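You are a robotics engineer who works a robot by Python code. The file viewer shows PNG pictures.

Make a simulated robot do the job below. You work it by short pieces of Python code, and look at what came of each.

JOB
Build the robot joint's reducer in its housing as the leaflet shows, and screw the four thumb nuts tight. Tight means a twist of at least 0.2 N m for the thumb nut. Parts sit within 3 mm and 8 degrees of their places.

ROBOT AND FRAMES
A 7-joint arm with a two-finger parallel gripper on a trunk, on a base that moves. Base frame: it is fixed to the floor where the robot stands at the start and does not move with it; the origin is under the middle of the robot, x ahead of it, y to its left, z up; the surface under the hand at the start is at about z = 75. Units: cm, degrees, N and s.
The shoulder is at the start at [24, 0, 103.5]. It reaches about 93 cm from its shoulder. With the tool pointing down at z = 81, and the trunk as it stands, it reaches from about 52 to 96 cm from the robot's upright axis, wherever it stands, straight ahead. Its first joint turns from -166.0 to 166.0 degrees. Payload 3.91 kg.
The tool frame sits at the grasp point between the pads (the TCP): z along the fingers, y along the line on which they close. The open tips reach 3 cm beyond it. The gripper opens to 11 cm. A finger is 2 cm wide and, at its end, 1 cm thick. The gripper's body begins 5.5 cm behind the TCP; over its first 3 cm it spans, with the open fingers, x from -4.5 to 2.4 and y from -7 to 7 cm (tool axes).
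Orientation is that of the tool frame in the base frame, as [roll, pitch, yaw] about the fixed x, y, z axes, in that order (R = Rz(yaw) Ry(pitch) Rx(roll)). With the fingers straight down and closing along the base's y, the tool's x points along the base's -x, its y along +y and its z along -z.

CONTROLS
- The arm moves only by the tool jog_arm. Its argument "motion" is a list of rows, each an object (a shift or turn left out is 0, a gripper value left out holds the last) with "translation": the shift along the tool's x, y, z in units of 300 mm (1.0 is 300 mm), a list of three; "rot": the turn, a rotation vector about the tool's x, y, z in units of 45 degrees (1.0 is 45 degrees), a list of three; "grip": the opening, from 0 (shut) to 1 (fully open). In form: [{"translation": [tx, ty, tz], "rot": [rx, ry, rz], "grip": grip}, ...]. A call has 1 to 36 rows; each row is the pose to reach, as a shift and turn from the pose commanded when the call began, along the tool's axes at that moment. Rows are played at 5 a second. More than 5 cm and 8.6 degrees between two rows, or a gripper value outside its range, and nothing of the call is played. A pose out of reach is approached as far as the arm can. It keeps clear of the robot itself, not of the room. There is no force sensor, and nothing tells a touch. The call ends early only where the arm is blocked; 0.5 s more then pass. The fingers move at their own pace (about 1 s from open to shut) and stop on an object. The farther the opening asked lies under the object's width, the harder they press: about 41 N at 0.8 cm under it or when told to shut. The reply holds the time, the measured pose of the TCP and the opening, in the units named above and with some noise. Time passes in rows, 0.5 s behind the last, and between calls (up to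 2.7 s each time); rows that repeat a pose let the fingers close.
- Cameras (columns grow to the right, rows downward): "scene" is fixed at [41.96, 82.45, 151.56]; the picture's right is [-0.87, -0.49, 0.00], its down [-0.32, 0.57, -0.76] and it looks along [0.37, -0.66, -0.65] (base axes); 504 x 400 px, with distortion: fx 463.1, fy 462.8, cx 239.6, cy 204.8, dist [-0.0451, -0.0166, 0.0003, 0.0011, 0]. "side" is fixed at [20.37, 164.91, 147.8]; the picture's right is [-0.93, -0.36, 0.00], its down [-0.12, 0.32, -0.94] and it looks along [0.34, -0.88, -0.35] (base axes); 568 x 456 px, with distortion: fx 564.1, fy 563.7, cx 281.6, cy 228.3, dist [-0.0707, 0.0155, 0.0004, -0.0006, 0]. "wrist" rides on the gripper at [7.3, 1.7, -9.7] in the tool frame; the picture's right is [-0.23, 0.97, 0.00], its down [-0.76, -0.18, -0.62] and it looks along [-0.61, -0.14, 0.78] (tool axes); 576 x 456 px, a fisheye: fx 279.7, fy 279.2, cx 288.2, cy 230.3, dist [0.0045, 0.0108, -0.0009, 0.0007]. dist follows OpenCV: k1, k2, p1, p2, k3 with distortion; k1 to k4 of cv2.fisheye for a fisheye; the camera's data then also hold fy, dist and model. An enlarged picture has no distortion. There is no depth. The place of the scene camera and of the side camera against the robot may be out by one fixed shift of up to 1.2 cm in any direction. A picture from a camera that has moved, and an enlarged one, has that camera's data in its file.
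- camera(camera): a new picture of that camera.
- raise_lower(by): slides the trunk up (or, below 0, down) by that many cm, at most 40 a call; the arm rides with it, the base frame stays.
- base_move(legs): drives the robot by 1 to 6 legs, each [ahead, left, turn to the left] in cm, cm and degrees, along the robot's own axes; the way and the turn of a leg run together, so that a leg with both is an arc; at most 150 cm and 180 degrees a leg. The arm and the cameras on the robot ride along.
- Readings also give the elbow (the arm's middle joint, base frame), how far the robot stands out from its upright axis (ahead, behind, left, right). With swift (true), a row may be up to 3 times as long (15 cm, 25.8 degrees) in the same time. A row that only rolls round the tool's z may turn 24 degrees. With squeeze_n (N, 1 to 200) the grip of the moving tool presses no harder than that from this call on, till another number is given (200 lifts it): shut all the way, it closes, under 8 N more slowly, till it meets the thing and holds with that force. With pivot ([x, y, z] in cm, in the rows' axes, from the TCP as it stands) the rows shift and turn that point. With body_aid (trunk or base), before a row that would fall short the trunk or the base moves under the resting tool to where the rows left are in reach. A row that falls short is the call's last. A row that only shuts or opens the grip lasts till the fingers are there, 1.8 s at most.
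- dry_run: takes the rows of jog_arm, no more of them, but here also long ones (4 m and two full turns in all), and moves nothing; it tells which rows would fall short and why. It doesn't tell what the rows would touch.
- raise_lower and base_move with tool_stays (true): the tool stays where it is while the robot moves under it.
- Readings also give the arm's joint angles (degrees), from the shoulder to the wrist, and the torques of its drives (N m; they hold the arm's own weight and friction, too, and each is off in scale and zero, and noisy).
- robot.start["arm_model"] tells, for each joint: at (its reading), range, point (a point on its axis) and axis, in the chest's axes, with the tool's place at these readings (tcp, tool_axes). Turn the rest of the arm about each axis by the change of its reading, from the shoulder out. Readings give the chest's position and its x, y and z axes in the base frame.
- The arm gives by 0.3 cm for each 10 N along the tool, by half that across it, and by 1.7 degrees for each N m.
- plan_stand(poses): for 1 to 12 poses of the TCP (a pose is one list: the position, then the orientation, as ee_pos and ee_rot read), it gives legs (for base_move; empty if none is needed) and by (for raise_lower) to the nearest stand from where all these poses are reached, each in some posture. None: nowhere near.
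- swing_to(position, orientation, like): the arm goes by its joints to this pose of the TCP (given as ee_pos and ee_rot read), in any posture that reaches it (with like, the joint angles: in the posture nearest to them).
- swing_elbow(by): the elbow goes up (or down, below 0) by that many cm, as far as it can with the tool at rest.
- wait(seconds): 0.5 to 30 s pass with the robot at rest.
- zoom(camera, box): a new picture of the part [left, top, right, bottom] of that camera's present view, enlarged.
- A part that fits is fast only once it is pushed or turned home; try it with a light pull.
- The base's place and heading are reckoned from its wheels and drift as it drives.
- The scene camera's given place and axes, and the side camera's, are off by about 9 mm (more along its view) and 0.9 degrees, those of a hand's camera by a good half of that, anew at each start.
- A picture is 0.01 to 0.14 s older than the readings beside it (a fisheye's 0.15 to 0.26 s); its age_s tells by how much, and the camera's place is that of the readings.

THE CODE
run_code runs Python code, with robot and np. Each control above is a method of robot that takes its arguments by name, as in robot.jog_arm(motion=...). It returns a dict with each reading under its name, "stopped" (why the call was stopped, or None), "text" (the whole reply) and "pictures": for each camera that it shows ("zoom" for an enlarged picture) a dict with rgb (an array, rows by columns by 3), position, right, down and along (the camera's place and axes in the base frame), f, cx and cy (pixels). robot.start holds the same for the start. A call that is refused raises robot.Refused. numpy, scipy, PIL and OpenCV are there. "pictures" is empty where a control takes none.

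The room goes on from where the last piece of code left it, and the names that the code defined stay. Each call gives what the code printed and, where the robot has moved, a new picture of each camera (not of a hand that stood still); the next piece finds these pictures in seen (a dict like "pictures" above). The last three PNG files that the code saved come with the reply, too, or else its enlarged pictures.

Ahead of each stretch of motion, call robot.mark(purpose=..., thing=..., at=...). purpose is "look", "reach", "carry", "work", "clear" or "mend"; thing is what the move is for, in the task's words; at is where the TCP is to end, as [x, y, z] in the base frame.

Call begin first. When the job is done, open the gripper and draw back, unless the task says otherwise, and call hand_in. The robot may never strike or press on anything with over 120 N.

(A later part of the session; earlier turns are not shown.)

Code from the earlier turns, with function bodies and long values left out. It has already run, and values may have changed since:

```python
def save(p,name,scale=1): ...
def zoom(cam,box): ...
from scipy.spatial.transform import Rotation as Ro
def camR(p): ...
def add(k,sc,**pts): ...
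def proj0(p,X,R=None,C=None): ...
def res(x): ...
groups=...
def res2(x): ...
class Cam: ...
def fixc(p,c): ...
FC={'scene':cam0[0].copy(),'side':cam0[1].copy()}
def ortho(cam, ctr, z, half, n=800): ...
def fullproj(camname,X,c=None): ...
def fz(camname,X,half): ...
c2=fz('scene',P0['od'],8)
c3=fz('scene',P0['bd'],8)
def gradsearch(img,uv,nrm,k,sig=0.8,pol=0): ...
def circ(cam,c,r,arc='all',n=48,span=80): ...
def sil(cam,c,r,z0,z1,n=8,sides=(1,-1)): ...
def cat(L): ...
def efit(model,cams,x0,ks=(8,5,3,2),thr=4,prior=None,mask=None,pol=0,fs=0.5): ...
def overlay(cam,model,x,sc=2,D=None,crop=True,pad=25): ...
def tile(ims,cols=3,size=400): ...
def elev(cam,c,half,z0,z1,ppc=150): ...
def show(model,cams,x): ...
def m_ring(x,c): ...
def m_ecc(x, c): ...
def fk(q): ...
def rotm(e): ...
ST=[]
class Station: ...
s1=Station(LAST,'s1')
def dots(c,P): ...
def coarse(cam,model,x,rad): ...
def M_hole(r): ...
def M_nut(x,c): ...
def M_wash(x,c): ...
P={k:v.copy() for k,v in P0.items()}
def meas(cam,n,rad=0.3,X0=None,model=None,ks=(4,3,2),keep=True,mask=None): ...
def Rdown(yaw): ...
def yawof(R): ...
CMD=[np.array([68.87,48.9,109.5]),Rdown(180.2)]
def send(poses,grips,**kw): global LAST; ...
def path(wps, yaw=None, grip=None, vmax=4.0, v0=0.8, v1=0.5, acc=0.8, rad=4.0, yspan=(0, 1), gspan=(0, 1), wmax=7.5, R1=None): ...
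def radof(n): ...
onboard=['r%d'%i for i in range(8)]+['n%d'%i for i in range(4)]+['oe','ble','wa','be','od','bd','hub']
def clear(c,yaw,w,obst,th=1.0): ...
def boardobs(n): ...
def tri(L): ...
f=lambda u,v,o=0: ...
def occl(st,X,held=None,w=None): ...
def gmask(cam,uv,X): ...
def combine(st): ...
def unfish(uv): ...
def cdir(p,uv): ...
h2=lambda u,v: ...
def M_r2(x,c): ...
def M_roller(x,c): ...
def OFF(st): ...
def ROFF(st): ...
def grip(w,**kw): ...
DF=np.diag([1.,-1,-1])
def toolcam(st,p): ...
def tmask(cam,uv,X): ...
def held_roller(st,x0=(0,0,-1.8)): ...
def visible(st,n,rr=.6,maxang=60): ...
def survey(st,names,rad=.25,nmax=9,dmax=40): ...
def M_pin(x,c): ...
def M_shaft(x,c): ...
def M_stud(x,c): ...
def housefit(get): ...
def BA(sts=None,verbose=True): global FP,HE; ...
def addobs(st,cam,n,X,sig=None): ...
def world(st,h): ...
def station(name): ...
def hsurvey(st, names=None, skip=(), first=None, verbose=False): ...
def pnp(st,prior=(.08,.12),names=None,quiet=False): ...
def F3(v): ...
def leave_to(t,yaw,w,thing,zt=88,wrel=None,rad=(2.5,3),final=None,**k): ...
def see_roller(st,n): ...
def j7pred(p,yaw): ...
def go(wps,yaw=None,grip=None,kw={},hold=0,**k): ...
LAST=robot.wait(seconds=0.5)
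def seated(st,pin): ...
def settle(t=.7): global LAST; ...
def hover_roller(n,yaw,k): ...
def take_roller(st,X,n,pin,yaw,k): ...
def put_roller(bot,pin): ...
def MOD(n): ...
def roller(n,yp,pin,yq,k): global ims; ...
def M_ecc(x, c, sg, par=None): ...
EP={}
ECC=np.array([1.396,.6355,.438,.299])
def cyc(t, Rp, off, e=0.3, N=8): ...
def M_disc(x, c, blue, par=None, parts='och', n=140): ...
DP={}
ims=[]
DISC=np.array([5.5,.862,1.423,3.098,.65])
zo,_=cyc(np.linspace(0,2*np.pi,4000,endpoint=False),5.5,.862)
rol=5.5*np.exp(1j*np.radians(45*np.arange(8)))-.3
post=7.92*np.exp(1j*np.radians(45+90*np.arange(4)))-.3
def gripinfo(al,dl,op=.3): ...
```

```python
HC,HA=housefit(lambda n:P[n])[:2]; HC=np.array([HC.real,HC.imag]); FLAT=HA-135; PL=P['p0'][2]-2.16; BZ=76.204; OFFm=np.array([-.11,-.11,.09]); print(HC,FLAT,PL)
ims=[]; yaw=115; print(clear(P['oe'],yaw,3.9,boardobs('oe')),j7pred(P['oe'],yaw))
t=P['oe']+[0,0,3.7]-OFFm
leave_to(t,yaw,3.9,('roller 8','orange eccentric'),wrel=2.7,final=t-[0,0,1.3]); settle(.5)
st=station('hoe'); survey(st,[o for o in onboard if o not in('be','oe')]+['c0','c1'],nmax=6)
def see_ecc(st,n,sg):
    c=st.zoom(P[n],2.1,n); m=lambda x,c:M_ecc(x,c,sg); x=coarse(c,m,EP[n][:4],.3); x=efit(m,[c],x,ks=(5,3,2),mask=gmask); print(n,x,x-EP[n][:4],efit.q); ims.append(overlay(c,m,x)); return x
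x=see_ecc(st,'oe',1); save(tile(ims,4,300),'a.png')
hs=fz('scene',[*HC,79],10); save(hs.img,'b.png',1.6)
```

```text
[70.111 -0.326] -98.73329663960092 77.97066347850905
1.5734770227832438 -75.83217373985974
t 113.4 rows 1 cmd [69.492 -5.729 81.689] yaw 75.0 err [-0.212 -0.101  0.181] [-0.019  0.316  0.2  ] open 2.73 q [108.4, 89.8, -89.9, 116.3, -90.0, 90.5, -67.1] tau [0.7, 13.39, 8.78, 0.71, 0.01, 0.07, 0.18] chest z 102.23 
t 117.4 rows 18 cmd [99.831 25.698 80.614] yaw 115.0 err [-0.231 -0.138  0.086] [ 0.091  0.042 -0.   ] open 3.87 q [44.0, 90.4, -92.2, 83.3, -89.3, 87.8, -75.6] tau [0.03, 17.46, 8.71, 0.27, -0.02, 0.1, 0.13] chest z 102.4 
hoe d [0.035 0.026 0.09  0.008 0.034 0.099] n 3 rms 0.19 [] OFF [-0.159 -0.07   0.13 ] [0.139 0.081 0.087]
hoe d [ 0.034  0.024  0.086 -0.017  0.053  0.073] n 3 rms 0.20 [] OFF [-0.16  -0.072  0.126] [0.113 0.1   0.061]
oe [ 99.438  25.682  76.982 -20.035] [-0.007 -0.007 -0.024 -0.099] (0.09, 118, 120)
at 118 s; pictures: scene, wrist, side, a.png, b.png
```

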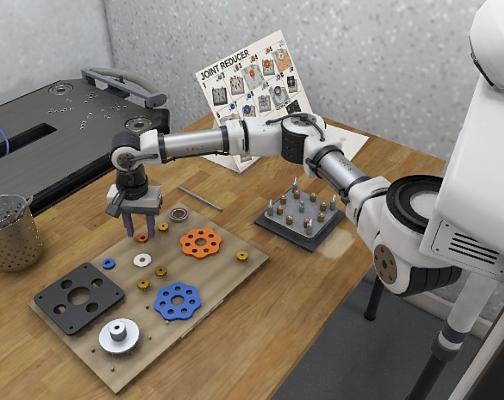

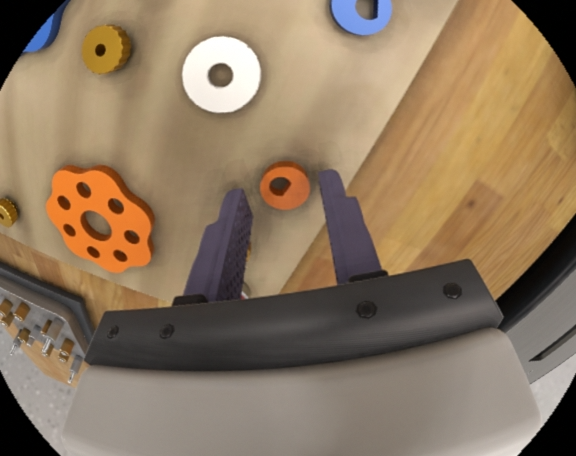

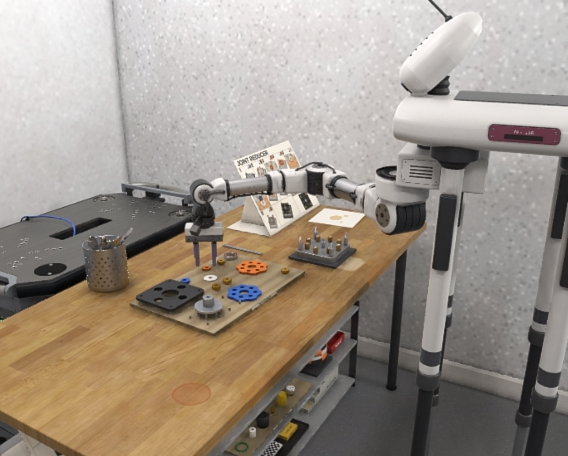

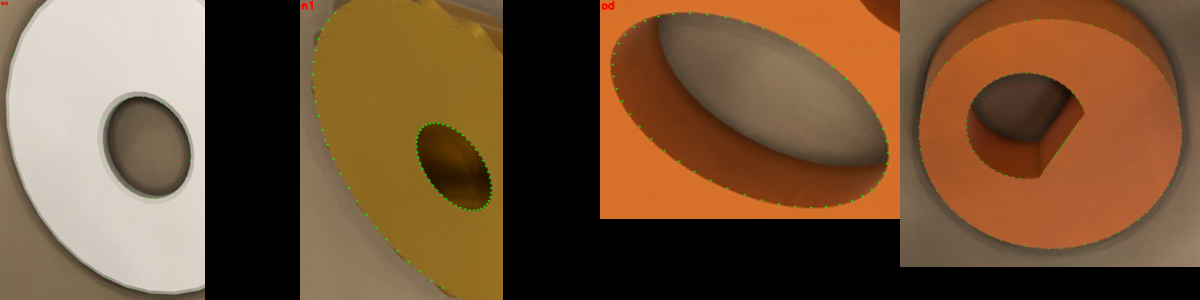

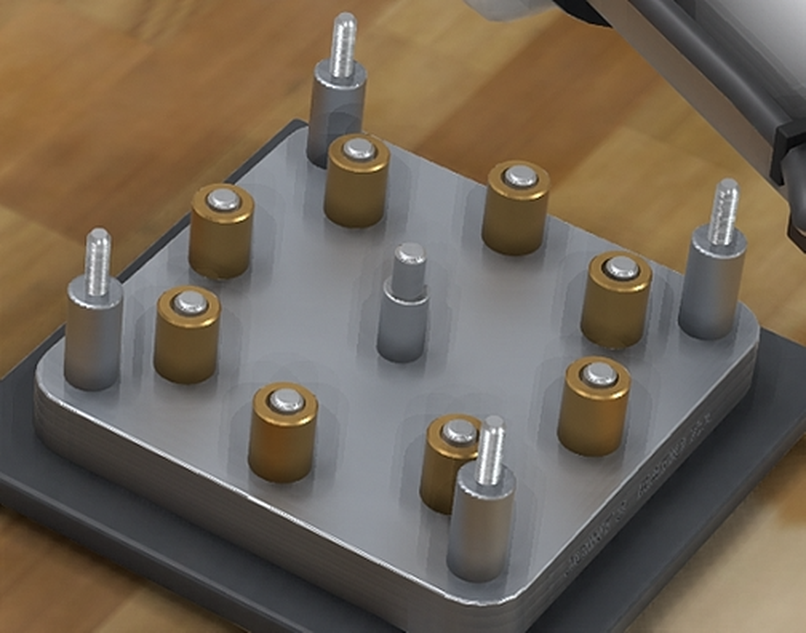

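```python
def wrap(a,m=360): return (a+m/2)%m-m/2
def held_fit(st,model,x0,half,rad=.3,ks=(5,3,2,2),prior=None,key='held'):
    p_,R_=st.tool(); c=toolcam(st,st.zoom(p_+R_@(DF@np.array(x0[:3])),half,key).p)
    x=coarse(c,model,x0,rad) if rad else np.array(x0,float); x=efit(model,[c],x,ks=ks,mask=tmask,prior=prior,fs=.3); print('held',x,efit.q); ims.append(overlay(c,model,x)); return x
def inworld(st,x,dz=0):
    p,R=st.tool(); return p+R@DF@(np.array(x[:3])-[0,0,dz]),(yawof(R)+x[3] if len(x)>3 else None)
def correction(st,x,dz,target,ang=None,period=360,level=False):
    # commanded pose that brings the held point (dz under the fitted top) to target
    p,R=st.tool(); X,a=inworld(st,x,dz); da=0 if ang is None else wrap(ang-a,period)
    Rz=Ro.from_euler('z',da,degrees=True).as_matrix()
    if level: Rz=Rdown(yawof(R)+da)@R.T
    d=np.array(target)-(p+Rz@(X-p)); print('off target',X-target,'angle',None if ang is None else round(-da,2),'tilt',np.degrees(R[:2,2]))
    return st.cmd[0]+d,Rz@st.cmd[1]
def grasp_at(st,xy,ztip,sq=20,w=None):
    p,R=st.tool(); d=np.r_[np.array(xy[:2])-p[:2],ztip+3-p[2]]; print('down',d); assert np.hypot(*d[:2])<.5
    po,gr=path([CMD[0]+[d[0],d[1],-.4],CMD[0]+d],rad=.3,vmax=.7,v0=.3,v1=.12,acc=.2)
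    send(po+[po[-1]],gr+[0],squeeze_n=sq)
def carry(t,yaw,thing,final,zt=88,**k):
    robot.mark(purpose='carry',thing=thing,at=F3(final)); assert abs(j7pred(t,wrap(yaw-15)+15))<162
    k.setdefault('yspan',(.12,.8))
    go([[CMD[0][0],CMD[0][1],zt-.5],[t[0],t[1],zt],t],yaw=yaw,rad=[4,2.5],v1=.15,**k); settle(.6)
ims=[]; grasp_at(st,P['oe'],BZ+.2); onboard.remove('oe')
st=station('g'); ST.remove(st); fa=EP['oe'][3]-yawof(st.tool()[1]); mo=lambda x,c:M_ecc(x,c,1)
xh=held_fit(st,mo,[-.3*np.cos(np.radians(fa)),-.3*np.sin(np.radians(fa)),-2.4,fa],2.1)
assert 2.5<LAST['opening']<2.85 and efit.q[1]>70
yaw=wrap(FLAT-xh[3]); tgt=np.r_[HC,P['sh'][2]+.35]; t=tgt-Rdown(yaw)@DF@(xh[:3]-[0,0,.8])-OFFm
carry(t,yaw,'orange eccentric',t-[0,0,3.5],zt=87.5)
st=station('ooe'); hsurvey(st,skip=['sh']); xh=held_fit(st,mo,xh,2.1); cp,cR=correction(st,xh,.8,tgt,FLAT); save(tile(ims,4,300),'a.png'); save(st.z['held'],'b.png')
```

```text
down [ 0.05  -0.038 -1.336]
t 120.0 rows 5 cmd [99.881 25.66  79.278] yaw 115.0 err [-0.171 -0.22   0.122] [ 0.091  0.042 -0.   ] open 2.68 q [43.9, 89.4, -93.1, 82.8, -90.1, 86.9, -76.0] tau [0.17, 17.68, 9.1, 0.28, -0.07, 0.12, 0.13] chest z 102.4 
held [   0.322    0.21    -2.351 -135.155] (0.08, 96, 120)
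t 124.3 rows 20 cmd [70.087 -0.575 84.543] yaw 36.4 err [-0.187 -0.155  0.257] [-0.199  0.102 -0.121] open 2.68 q [106.7, 93.9, -87.8, 123.1, -85.7, 89.8, -19.7] tau [0.66, 12.22, 8.88, 0.12, -0.12, 0.02, 0.18] chest z 102.45 
ooe d [-0.044  0.001 -0.028 -0.018 -0.015 -0.02 ] n 9 rms 0.26 [] OFF [-0.143 -0.115  0.153] [-0.207 -0.009 -0.052]
held [   0.325    0.209   -2.351 -135.134] (0.11, 97, 120)
off target [-0.029 -0.015  0.062] angle -0.03 tilt [ 0.009 -0.207]
at 125 s; pictures: scene, wrist, side, a.png, b.png
```

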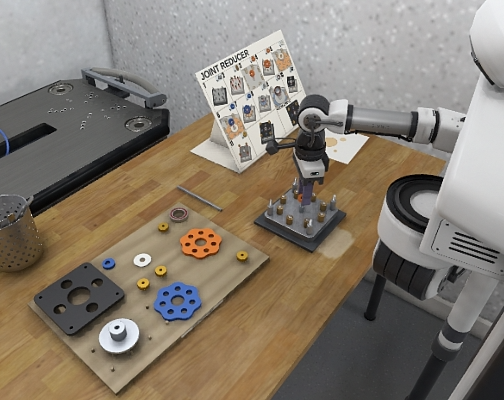

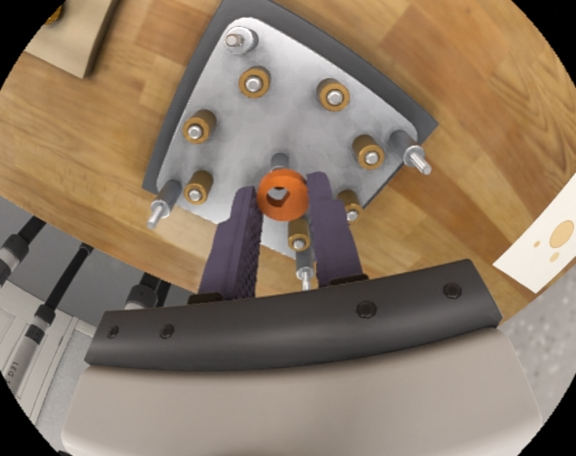

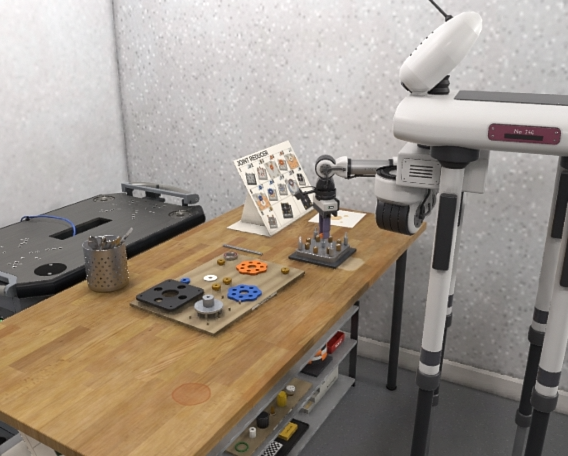

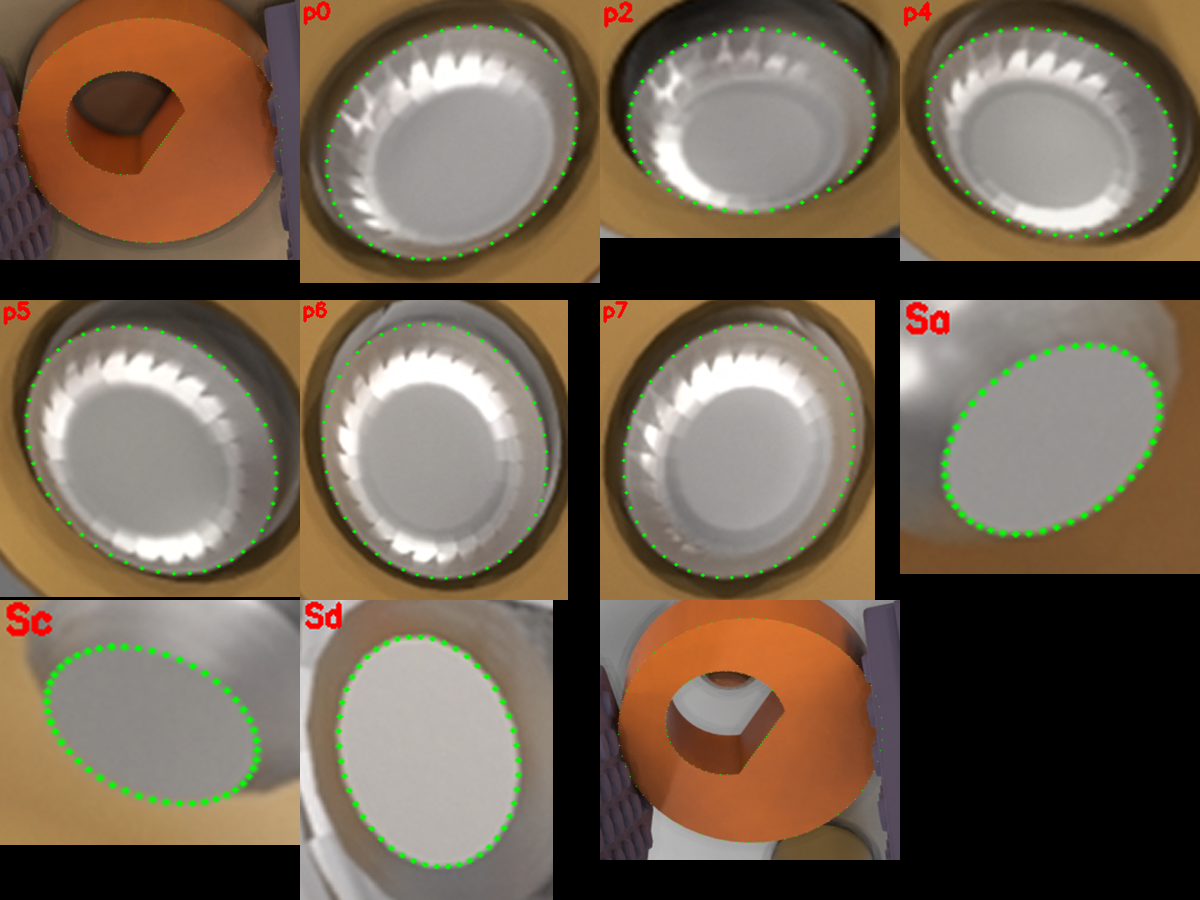

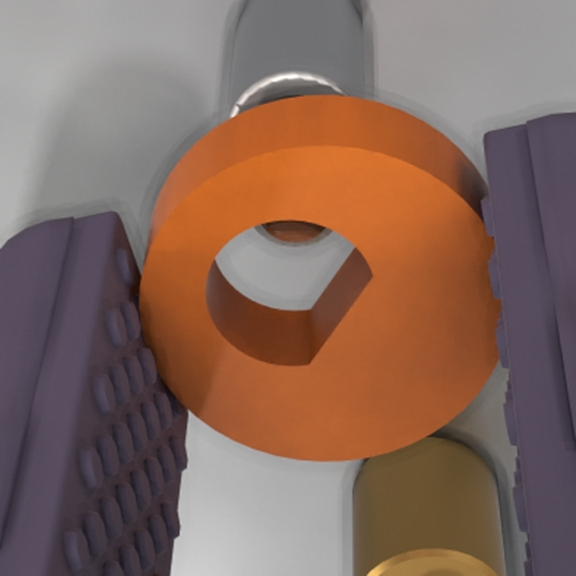

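```python
def slide(cp,cR,lead=.15,vmax=.6,v0=.15,v1=.15,acc=.12,**k):
    # centre (and turn) within the first bit of the descent, then go straight down
    a_=np.r_[cp[:2],max(CMD[0][2]-lead,cp[2]+1e-3)]
    po,gr=path([a_,cp],vmax=vmax,v0=v0,v1=v1,acc=acc,rad=.05)
    ang=np.degrees(np.linalg.norm(Ro.from_matrix(cR@CMD[1].T).as_rotvec())); assert ang<8
    return send([(p,cR) for p,_ in po],gr,**k)
ims=[]; tgt=np.r_[HC,PL+2.2]; cp,cR=correction(st,xh,.8,tgt,FLAT); slide(cp,cR); settle(.5)
st=station('ooe2'); hsurvey(st,skip=['sh']); xh=held_fit(st,mo,xh,2.1); cp,cR=correction(st,xh,.8,tgt,FLAT); save(st.z['held'],'b.png')
```

```text
off target [-0.029 -0.015  1.373] angle -0.03 tilt [ 0.009 -0.207]
t 126.2 rows 5 cmd [70.116 -0.561 83.17 ] yaw 36.5 err [-0.176 -0.159  0.23 ] [-0.14   0.021 -0.153] open 2.68 q [106.6, 93.0, -88.7, 123.2, -87.0, 89.5, -19.6] tau [-0.13, 12.14, 8.3, -0.26, -0.11, 0.02, 0.18] chest z 101.99 
ooe2 d [ 0.093  0.124 -0.102  0.004  0.008 -0.009] n 9 rms 0.19 [] OFF [-0.104 -0.118  0.098] [-0.226 -0.001 -0.08 ]
held [   0.318    0.214   -2.369 -135.157] (0.12, 94, 120)
off target [ 0.03  -0.004 -0.073] angle -0.05 tilt [ 0.    -0.226]
at 127 s; pictures: scene, wrist, side, b.png
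```

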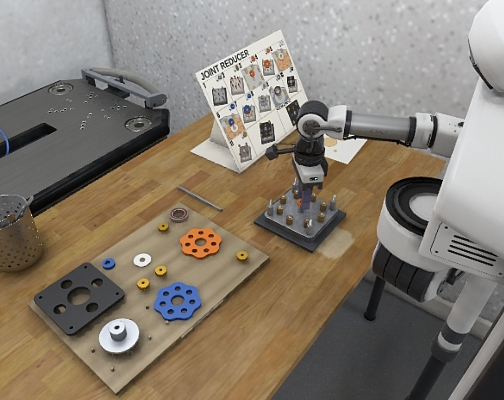

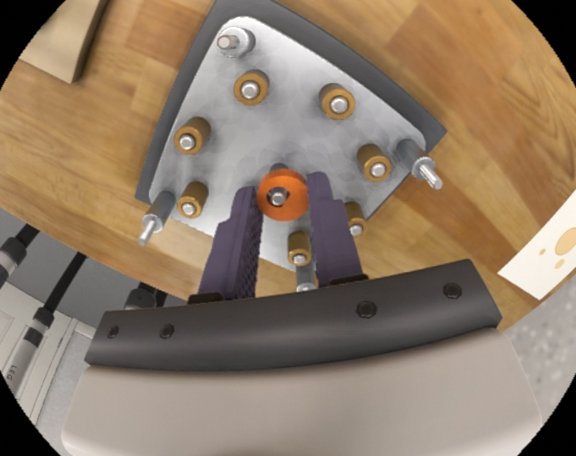

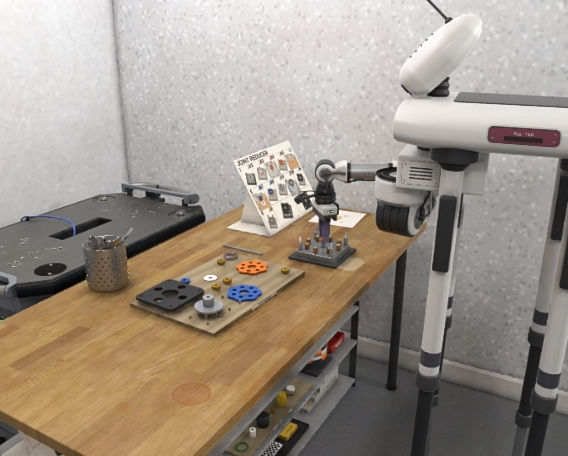

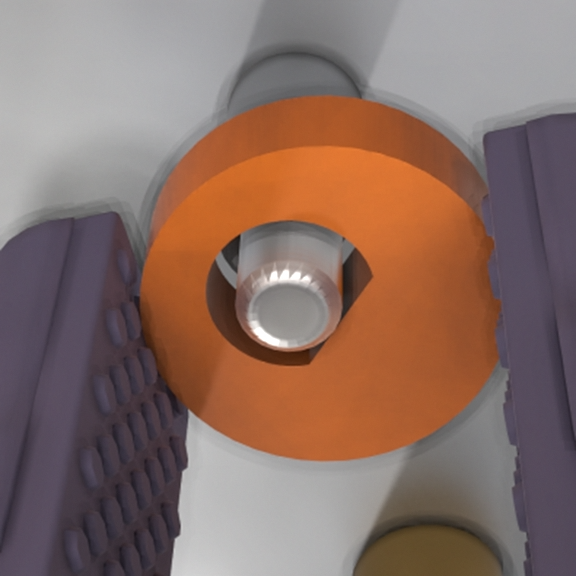

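```python
ims=[]; tgt=np.r_[HC+[.015,0],PL+.03]; cp,cR=correction(st,xh,.8,tgt); slide(cp,cR,vmax=.5,v0=.1,acc=.08); settle(.5)
st=station('ioe'); hsurvey(st,skip=[]); xh=held_fit(st,mo,xh,2.1); correction(st,xh,.8,np.r_[HC,PL],FLAT); print(LAST['joint torques']); save(st.z['held'],'b.png')
```

```text
off target [ 0.015 -0.004  2.097] angle None tilt [ 0.    -0.226]
t 128.5 rows 8 cmd [70.101 -0.556 81.073] yaw 36.5 err [-0.001 -0.154  0.197] [-0.199  0.102 -0.153] open 2.68 q [106.5, 91.7, -91.5, 123.2, -89.7, 87.9, -19.5] tau [0.21, 12.23, 8.56, 0.1, -0.12, -0.01, 0.17] chest z 102.0 
ioe d [ 0.007  0.029 -0.101 -0.005 -0.052  0.024] n 9 rms 0.24 [] OFF [-0.064 -0.109  0.06 ] [-0.213 -0.016 -0.081]
held [   0.323    0.209   -2.358 -135.582] (0.12, 59, 120)
off target [0.063 0.008 0.003] angle -0.48 tilt [ 0.016 -0.213]
[0.06, 12.78, 8.4, 0.29, -0.02, 0.1, 0.16]
at 129 s; pictures: scene, wrist, side, b.png
```

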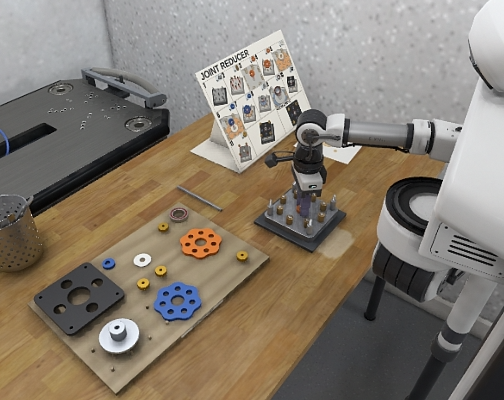

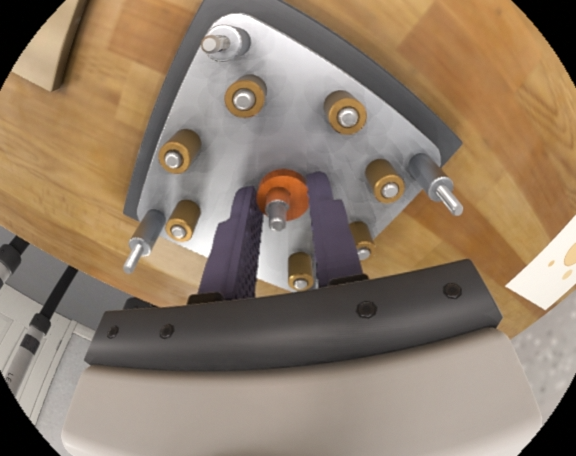

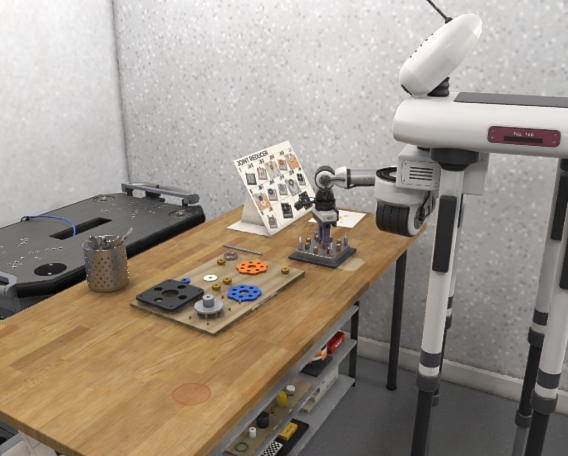

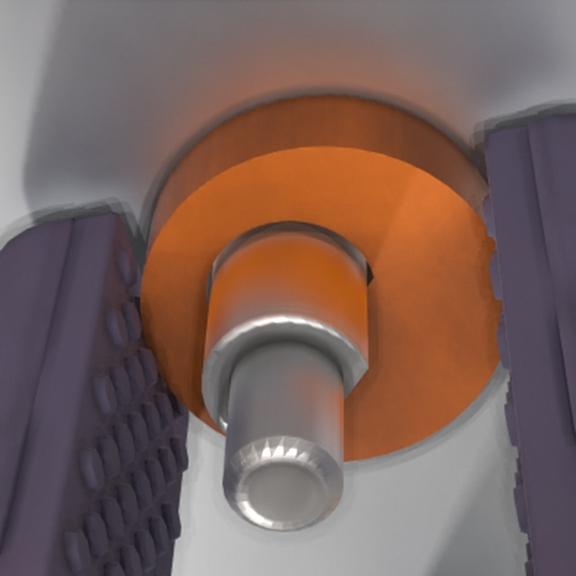

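```python
send([(CMD[0]+[-.05,-.005,0],CMD[1])],[None])
def disc_grip(n,blue,yaw_near):
    V=DP[n][3]+(180 if blue else 0); yaw=V+157; yaw=yaw_near+wrap(yaw-yaw_near,360/7); R=Rdown(yaw)
    return yaw,P[n]+R@np.array([.3,.04,0])
yaw,g=disc_grip('od',0,50); print(yaw,g,clear(g,yaw,10.6,boardobs('od')))
t=g+[0,0,3.7]-OFFm; ims=[]
leave_to(t,yaw,10.6,('orange eccentric','orange disc'),wrel=3.7,final=t-[0,0,1.3],gspan=(.3,.75)); settle(.5)
st=station('hod'); survey(st,[o for o in onboard if o not in('be','od')],nmax=6)
def see_disc(st,n,blue):
    c=st.zoom(P[n],6,n+'w'); m=lambda x,c:M_disc(x,c,blue); x=coarse(c,m,np.r_[P[n],DP[n][3]],.3); x=efit(m,[c],x,ks=(4,3,2),mask=gmask); print(n,x,x[:3]-P[n],efit.q); ims.append(overlay(c,m,x)); return x
x=see_disc(st,'od',0); save(ims[-1],'a.png')
```

```text
t 129.2 rows 1 cmd [70.051 -0.561 81.073] yaw 36.5 err [ 0.049 -0.149  0.197] [-0.199  0.102 -0.153] open 2.68 q [106.5, 91.7, -91.5, 123.2, -89.7, 87.9, -19.5] tau [0.28, 12.53, 8.51, 0.2, -0.02, 0.12, 0.17] chest z 102.0 
47.01836503625473 [86.913 20.427 77.009] 2.8649493060746942
t 130.0 rows 1 cmd [70.051 -0.561 81.073] yaw 36.5 err [ 0.049 -0.149  0.197] [-0.199  0.102 -0.153] open 3.69 q [106.5, 91.7, -91.5, 123.2, -89.6, 87.9, -19.5] tau [0.35, 12.62, 8.21, 0.33, -0.03, 0.13, 0.15] chest z 102.0 
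t 133.1 rows 14 cmd [87.023 20.537 80.619] yaw 47.0 err [-0.103 -0.147 -0.009] [-0.073  0.068  0.082] open 10.63 q [65.2, 93.1, -93.8, 111.7, -88.5, 85.3, -0.6] tau [0.5, 13.93, 9.02, 0.51, -0.1, 0.01, 0.18] chest z 102.22 
hod d [-0.046 -0.012  0.01   0.016  0.018  0.001] n 3 rms 0.20 [] OFF [-0.116 -0.13   0.059] [-0.019  0.03   0.099]
hod d [-0.046 -0.013  0.01   0.016  0.02   0.005] n 3 rms 0.15 [] OFF [-0.116 -0.131  0.058] [-0.019  0.032  0.104]
od [86.672 20.23  77.012 -7.152] [-0.006 -0.004  0.003] (0.06, 356, 356)
at 134 s; pictures: scene, wrist, side, a.png
```

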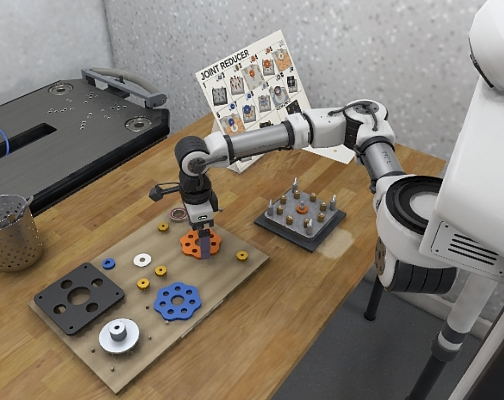

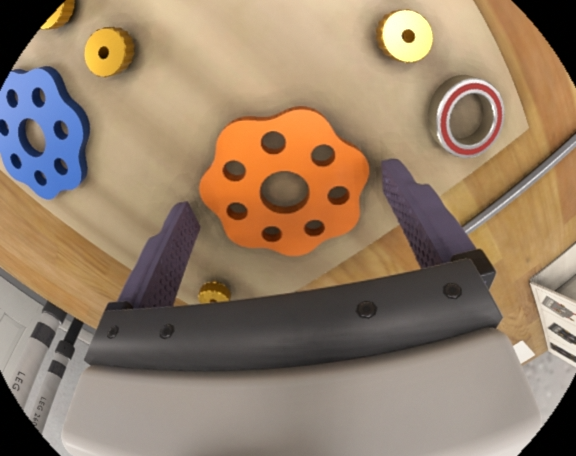

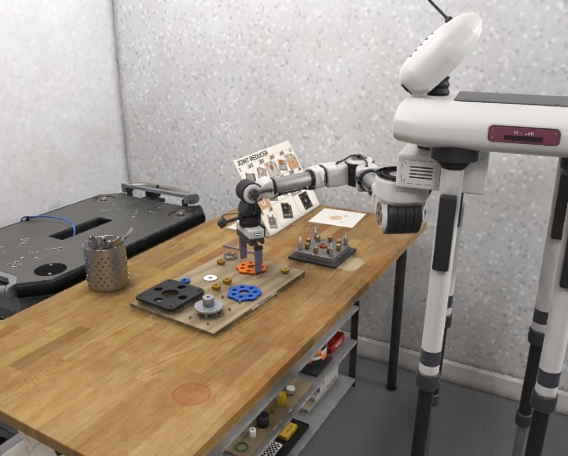

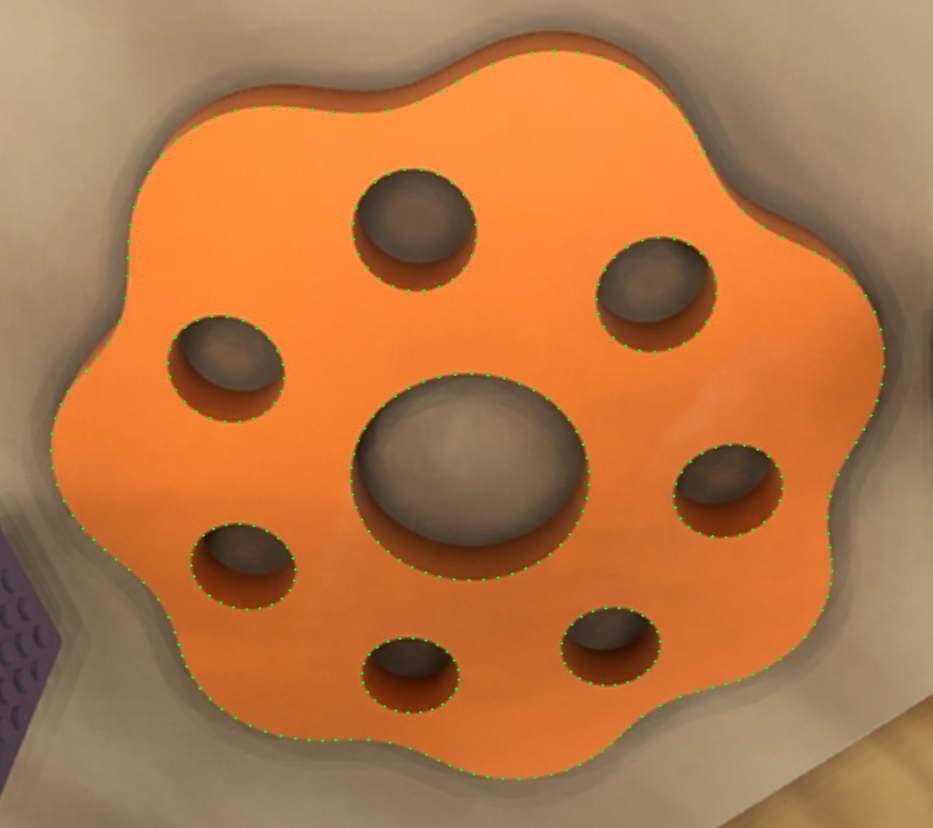

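```python
st.zoom(P['be'],3.2,'bew'); sBE=st
ims=[]; grasp_at(st,x[:3]+Rdown(yaw)@np.array([.3,.04,0]),BZ+.15,sq=25); onboard.remove('od')
st=station('g'); ST.remove(st); md=lambda x,c:M_disc(x,c,0)
xh=held_fit(st,md,[-.3,.04,-2.35,-157],6); assert 9.3<LAST['opening']<9.9 and efit.q[1]>200
E=np.array([np.cos(np.radians(FLAT)),np.sin(np.radians(FLAT))])
yaw=wrap(FLAT-xh[3]); tgt=np.r_[HC+.3*E,P['p0'][2]+.35]; t=tgt-Rdown(yaw)@DF@(xh[:3]-[0,0,.8])-OFFm; print(yaw)
carry(t,yaw,'orange disc',t-[0,0,2.5],zt=87.5)
st=station('ood'); xh=held_fit(st,md,xh,6)
def disc_held(xh): 
    # the held disc hides what lies behind it
    return [([xh[0]-3.6,-xh[1]-3.6,-xh[2]],[xh[0]+3.6,-xh[1]+3.6,-xh[2]+.8]),([xh[0]-4.9,-xh[1]-2,-xh[2]],[xh[0]+4.9,-xh[1]+2,-xh[2]+.8]),([xh[0]-2,-xh[1]-4.9,-xh[2]],[xh[0]+2,-xh[1]+4.9,-xh[2]+.8])]
st.held=disc_held(xh); hsurvey(st,skip=['sh']); cp,cR=correction(st,xh,.8,tgt,FLAT); save(tile(ims,4,300),'a.png'); save(st.zoom([*HC,80.5],8).img,'b.png',1.6)
```

```text
down [-0.001  0.017 -1.323]
t 135.6 rows 5 cmd [87.022 20.553 79.296] yaw 47.0 err [-0.102 -0.143  0.134] [-0.073  0.068  0.082] open 9.56 q [65.1, 92.3, -95.1, 111.6, -89.7, 84.4, -0.5] tau [0.38, 13.73, 8.88, 0.11, -0.1, 0.08, 0.16] chest z 102.22 
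held [  -0.297    0.041   -2.423 -157.142] (0.05, 343, 356)
58.40873111690715
t 138.5 rows 13 cmd [70.366 -0.281 83.614] yaw 58.4 err [-0.196 -0.239  0.066] [-0.098  0.413 -0.11 ] open 9.56 q [106.0, 92.1, -88.5, 122.9, -87.4, 90.5, -41.2] tau [-0.08, 12.67, 8.97, -0.03, -0.08, 0.06, 0.19] chest z 102.61 
held [  -0.3      0.043   -2.425 -157.142] (0.07, 340, 356)
ood d [ 0.028  0.111 -0.051  0.043 -0.006  0.056] n 6 rms 0.17 [] OFF [-0.112 -0.145  0.037] [ 0.017  0.345 -0.03 ]
off target [-0.024 -0.036 -0.054] angle -0.03 tilt [-0.345  0.017]
at 139 s; pictures: scene, wrist, side, a.png, b.png
```

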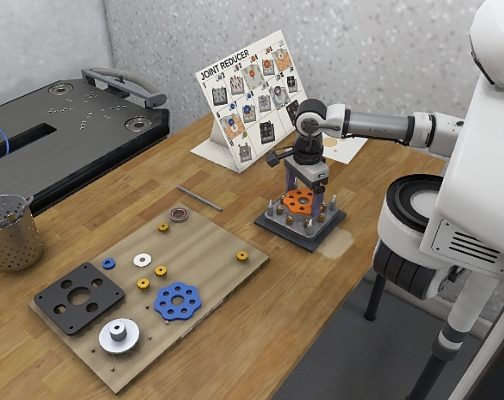

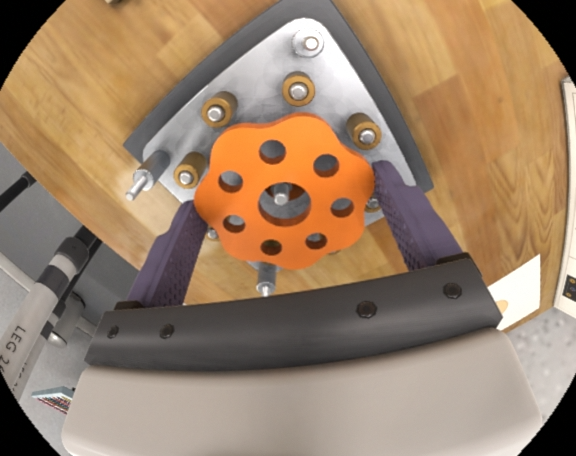

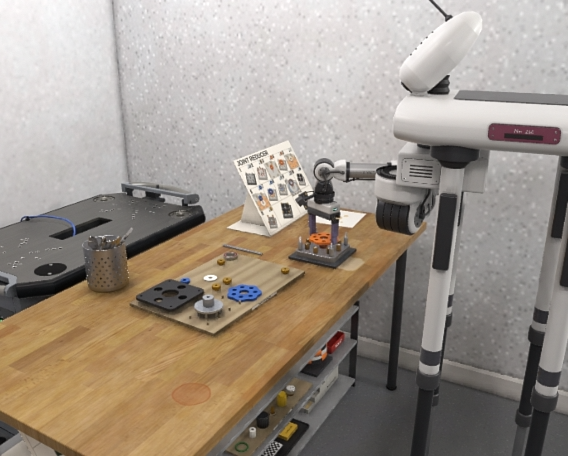

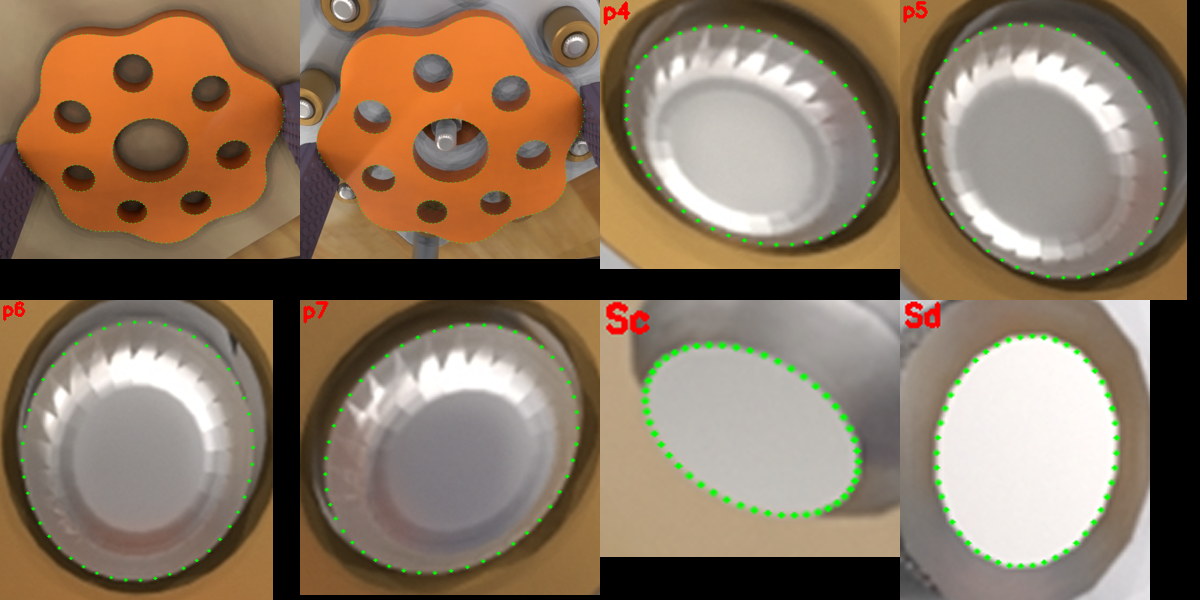

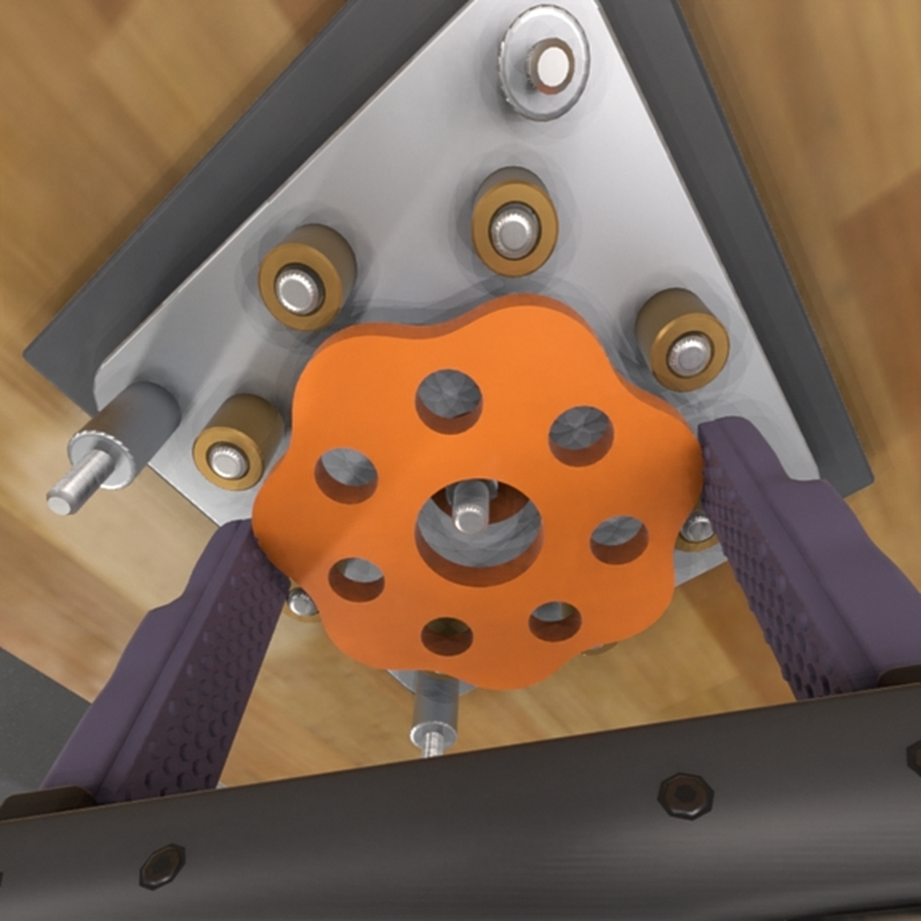

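```python
ims=[]; tgt=np.r_[HC+.3*E,PL+1.0]; cp,cR=correction(st,xh,.8,tgt-[.008,.008,0],FLAT); slide(cp,cR,vmax=.45,v0=.12,acc=.08); settle(.5)
st=station('ood2'); xh=held_fit(st,md,xh,6); st.held=disc_held(xh); hsurvey(st,skip=['sh']); correction(st,xh,.8,tgt,FLAT)
c=st.zoom(np.r_[HC,PL+.8],1.8,'ecc'); save(c.img,'a.png',1.5); print(LAST['joint torques'])
xe=np.r_[HC,PL+.8,FLAT]; save(overlay(c,lambda x,c:M_ecc(x,c,1),xe,crop=False),'b.png')
```

```text
off target [-0.016 -0.028  1.456] angle -0.03 tilt [-0.345  0.017]
t 140.6 rows 6 cmd [70.382 -0.252 82.158] yaw 58.4 err [-0.202 -0.248  0.042] [-0.013  0.36  -0.139] open 9.56 q [105.8, 91.1, -90.4, 123.1, -89.2, 89.4, -40.9] tau [-0.04, 12.65, 8.52, 0.31, -0.08, 0.08, 0.21] chest z 102.61 
held [  -0.3      0.041   -2.427 -157.146] (0.06, 338, 356)
ood2 d [ 0.078  0.124 -0.051  0.113  0.     0.032] n 9 rms 0.24 [] OFF [-0.083 -0.036 -0.005] [ 0.058  0.292 -0.081]
off target [ 0.025  0.104 -0.044] angle -0.05 tilt [-0.292  0.058]
[0.35, 13.14, 8.46, 0.39, -0.04, 0.15, 0.15]
at 141 s; pictures: scene, wrist, side, a.png, b.png
```

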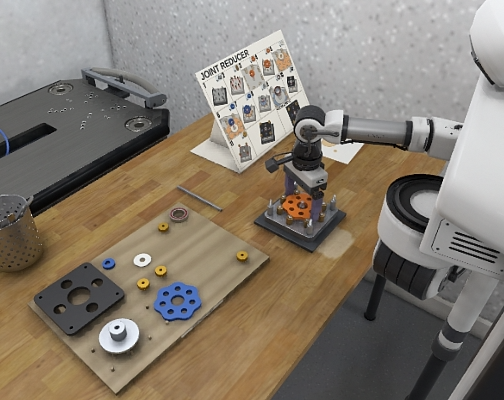

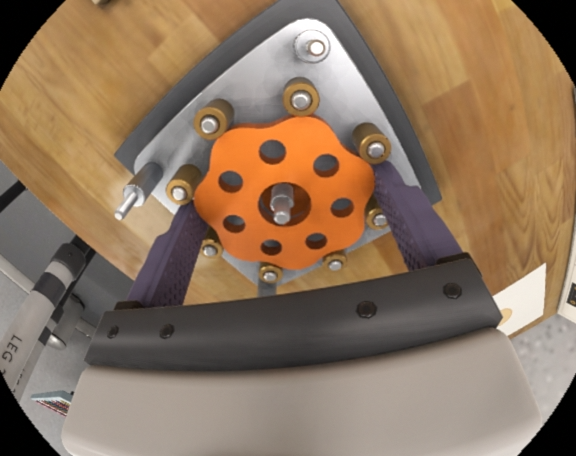

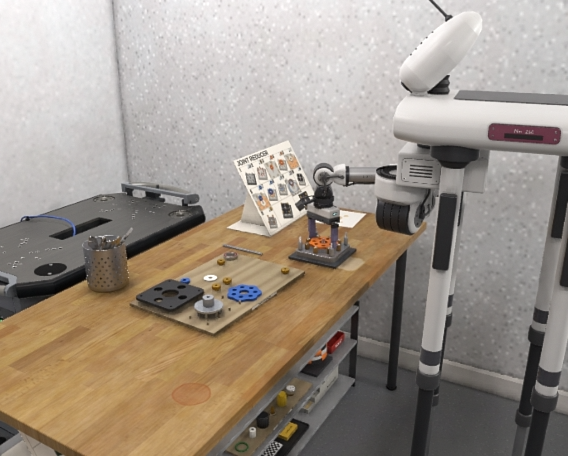

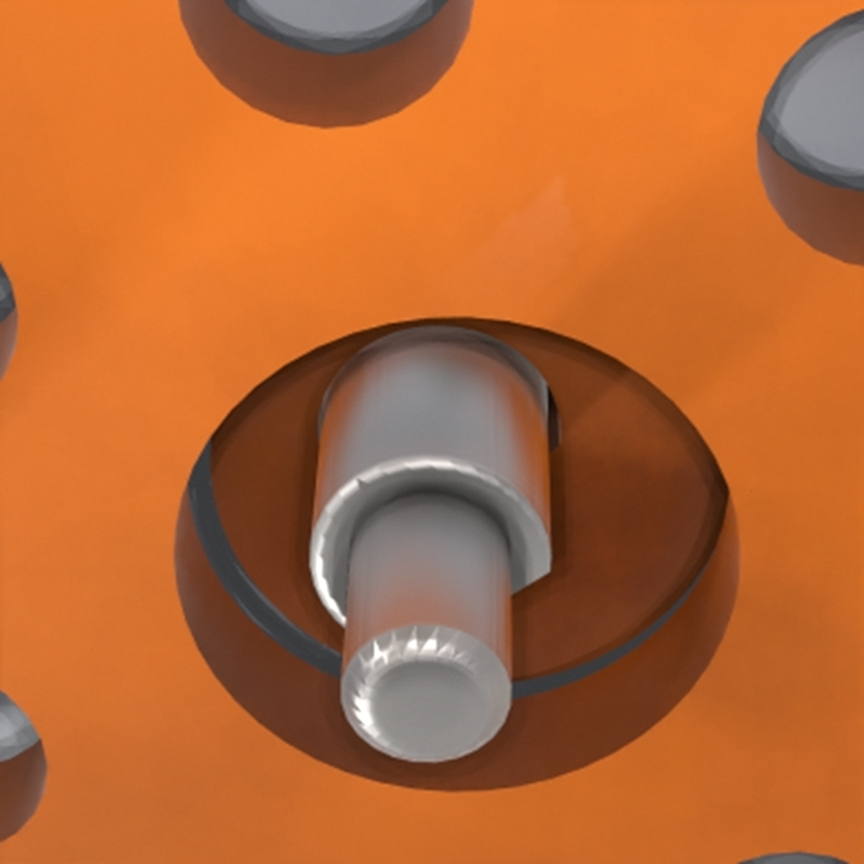

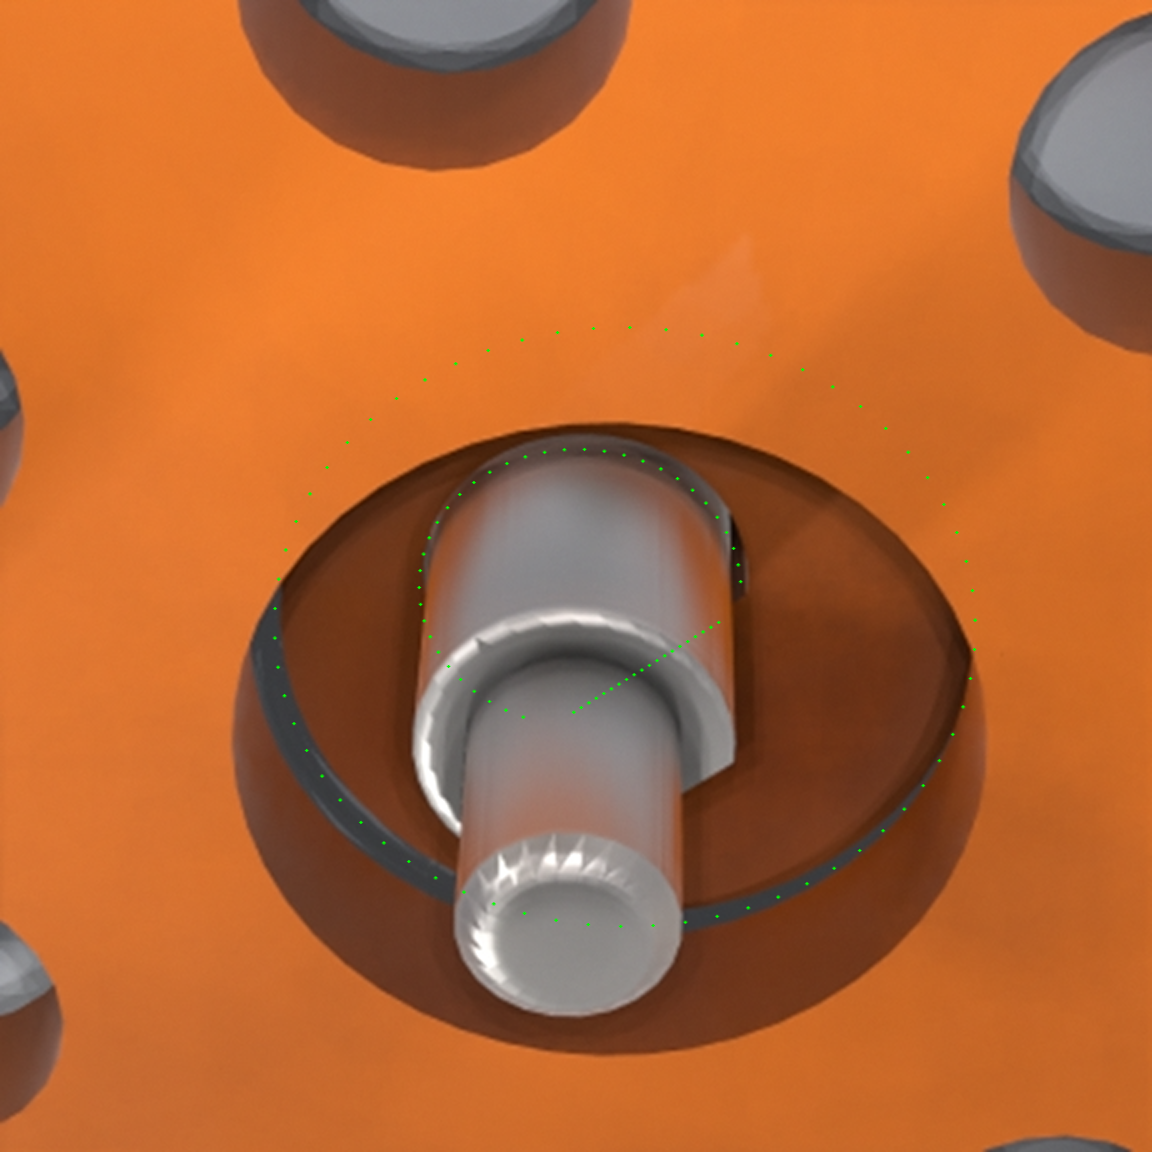

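```python
m=lambda y,c:cat([circ(c,[y[0],y[1],PL+.8],1.396,(95,158),n=120),circ(c,[y[0],y[1],PL+.8],1.396,(205,250),n=120)])
y=efit(m,[c],HC+.3*E+[.055,0],ks=(3,2,2)); print('eccentric centre off',y-HC-.3*E,efit.q); save(overlay(c,m,y,crop=False,sc=1),'a.png')
EC=y.copy(); tgt=np.r_[EC-.3*(EC-HC-.3*E),PL+.9]; cp,cR=correction(st,xh,.8,tgt,FLAT); send([(cp,cR)],[None]); settle(.5)
st=station('ood3'); xh=held_fit(st,md,xh,6); st.held=disc_held(xh); hsurvey(st,skip=['sh']); correction(st,xh,.8,np.r_[EC,PL+.8],FLAT)
c=st.zoom(np.r_[HC,PL+.8],1.8,'ecc'); save(c.img,'b.png'); print(LAST['joint torques'])
```

```text
eccentric centre off [0.069 0.038] (0.19, 33, 36)
off target [-0.023  0.078  0.056] angle -0.05 tilt [-0.292  0.058]
t 141.5 rows 1 cmd [70.405 -0.33  82.102] yaw 58.5 err [-0.095 -0.12  -0.012] [-0.151  0.328 -0.193] open 9.56 q [105.7, 91.1, -90.4, 122.9, -89.2, 89.4, -41.0] tau [-0.31, 12.42, 8.61, 0.13, -0.03, 0.12, 0.1] chest z 102.61 
held [  -0.3      0.041   -2.427 -157.142] (0.06, 340, 356)
ood3 d [-0.007  0.027  0.013  0.041 -0.002 -0.093] n 10 rms 0.30 [] OFF [-0.053 -0.047  0.032] [ 0.041  0.307 -0.118]
off target [ 0.008 -0.024  0.137] angle -0.03 tilt [-0.307  0.042]
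[0.38, 12.66, 8.71, 0.36, -0.02, 0.12, 0.13]
at 142 s; pictures: scene, wrist, side, a.png, b.png
```

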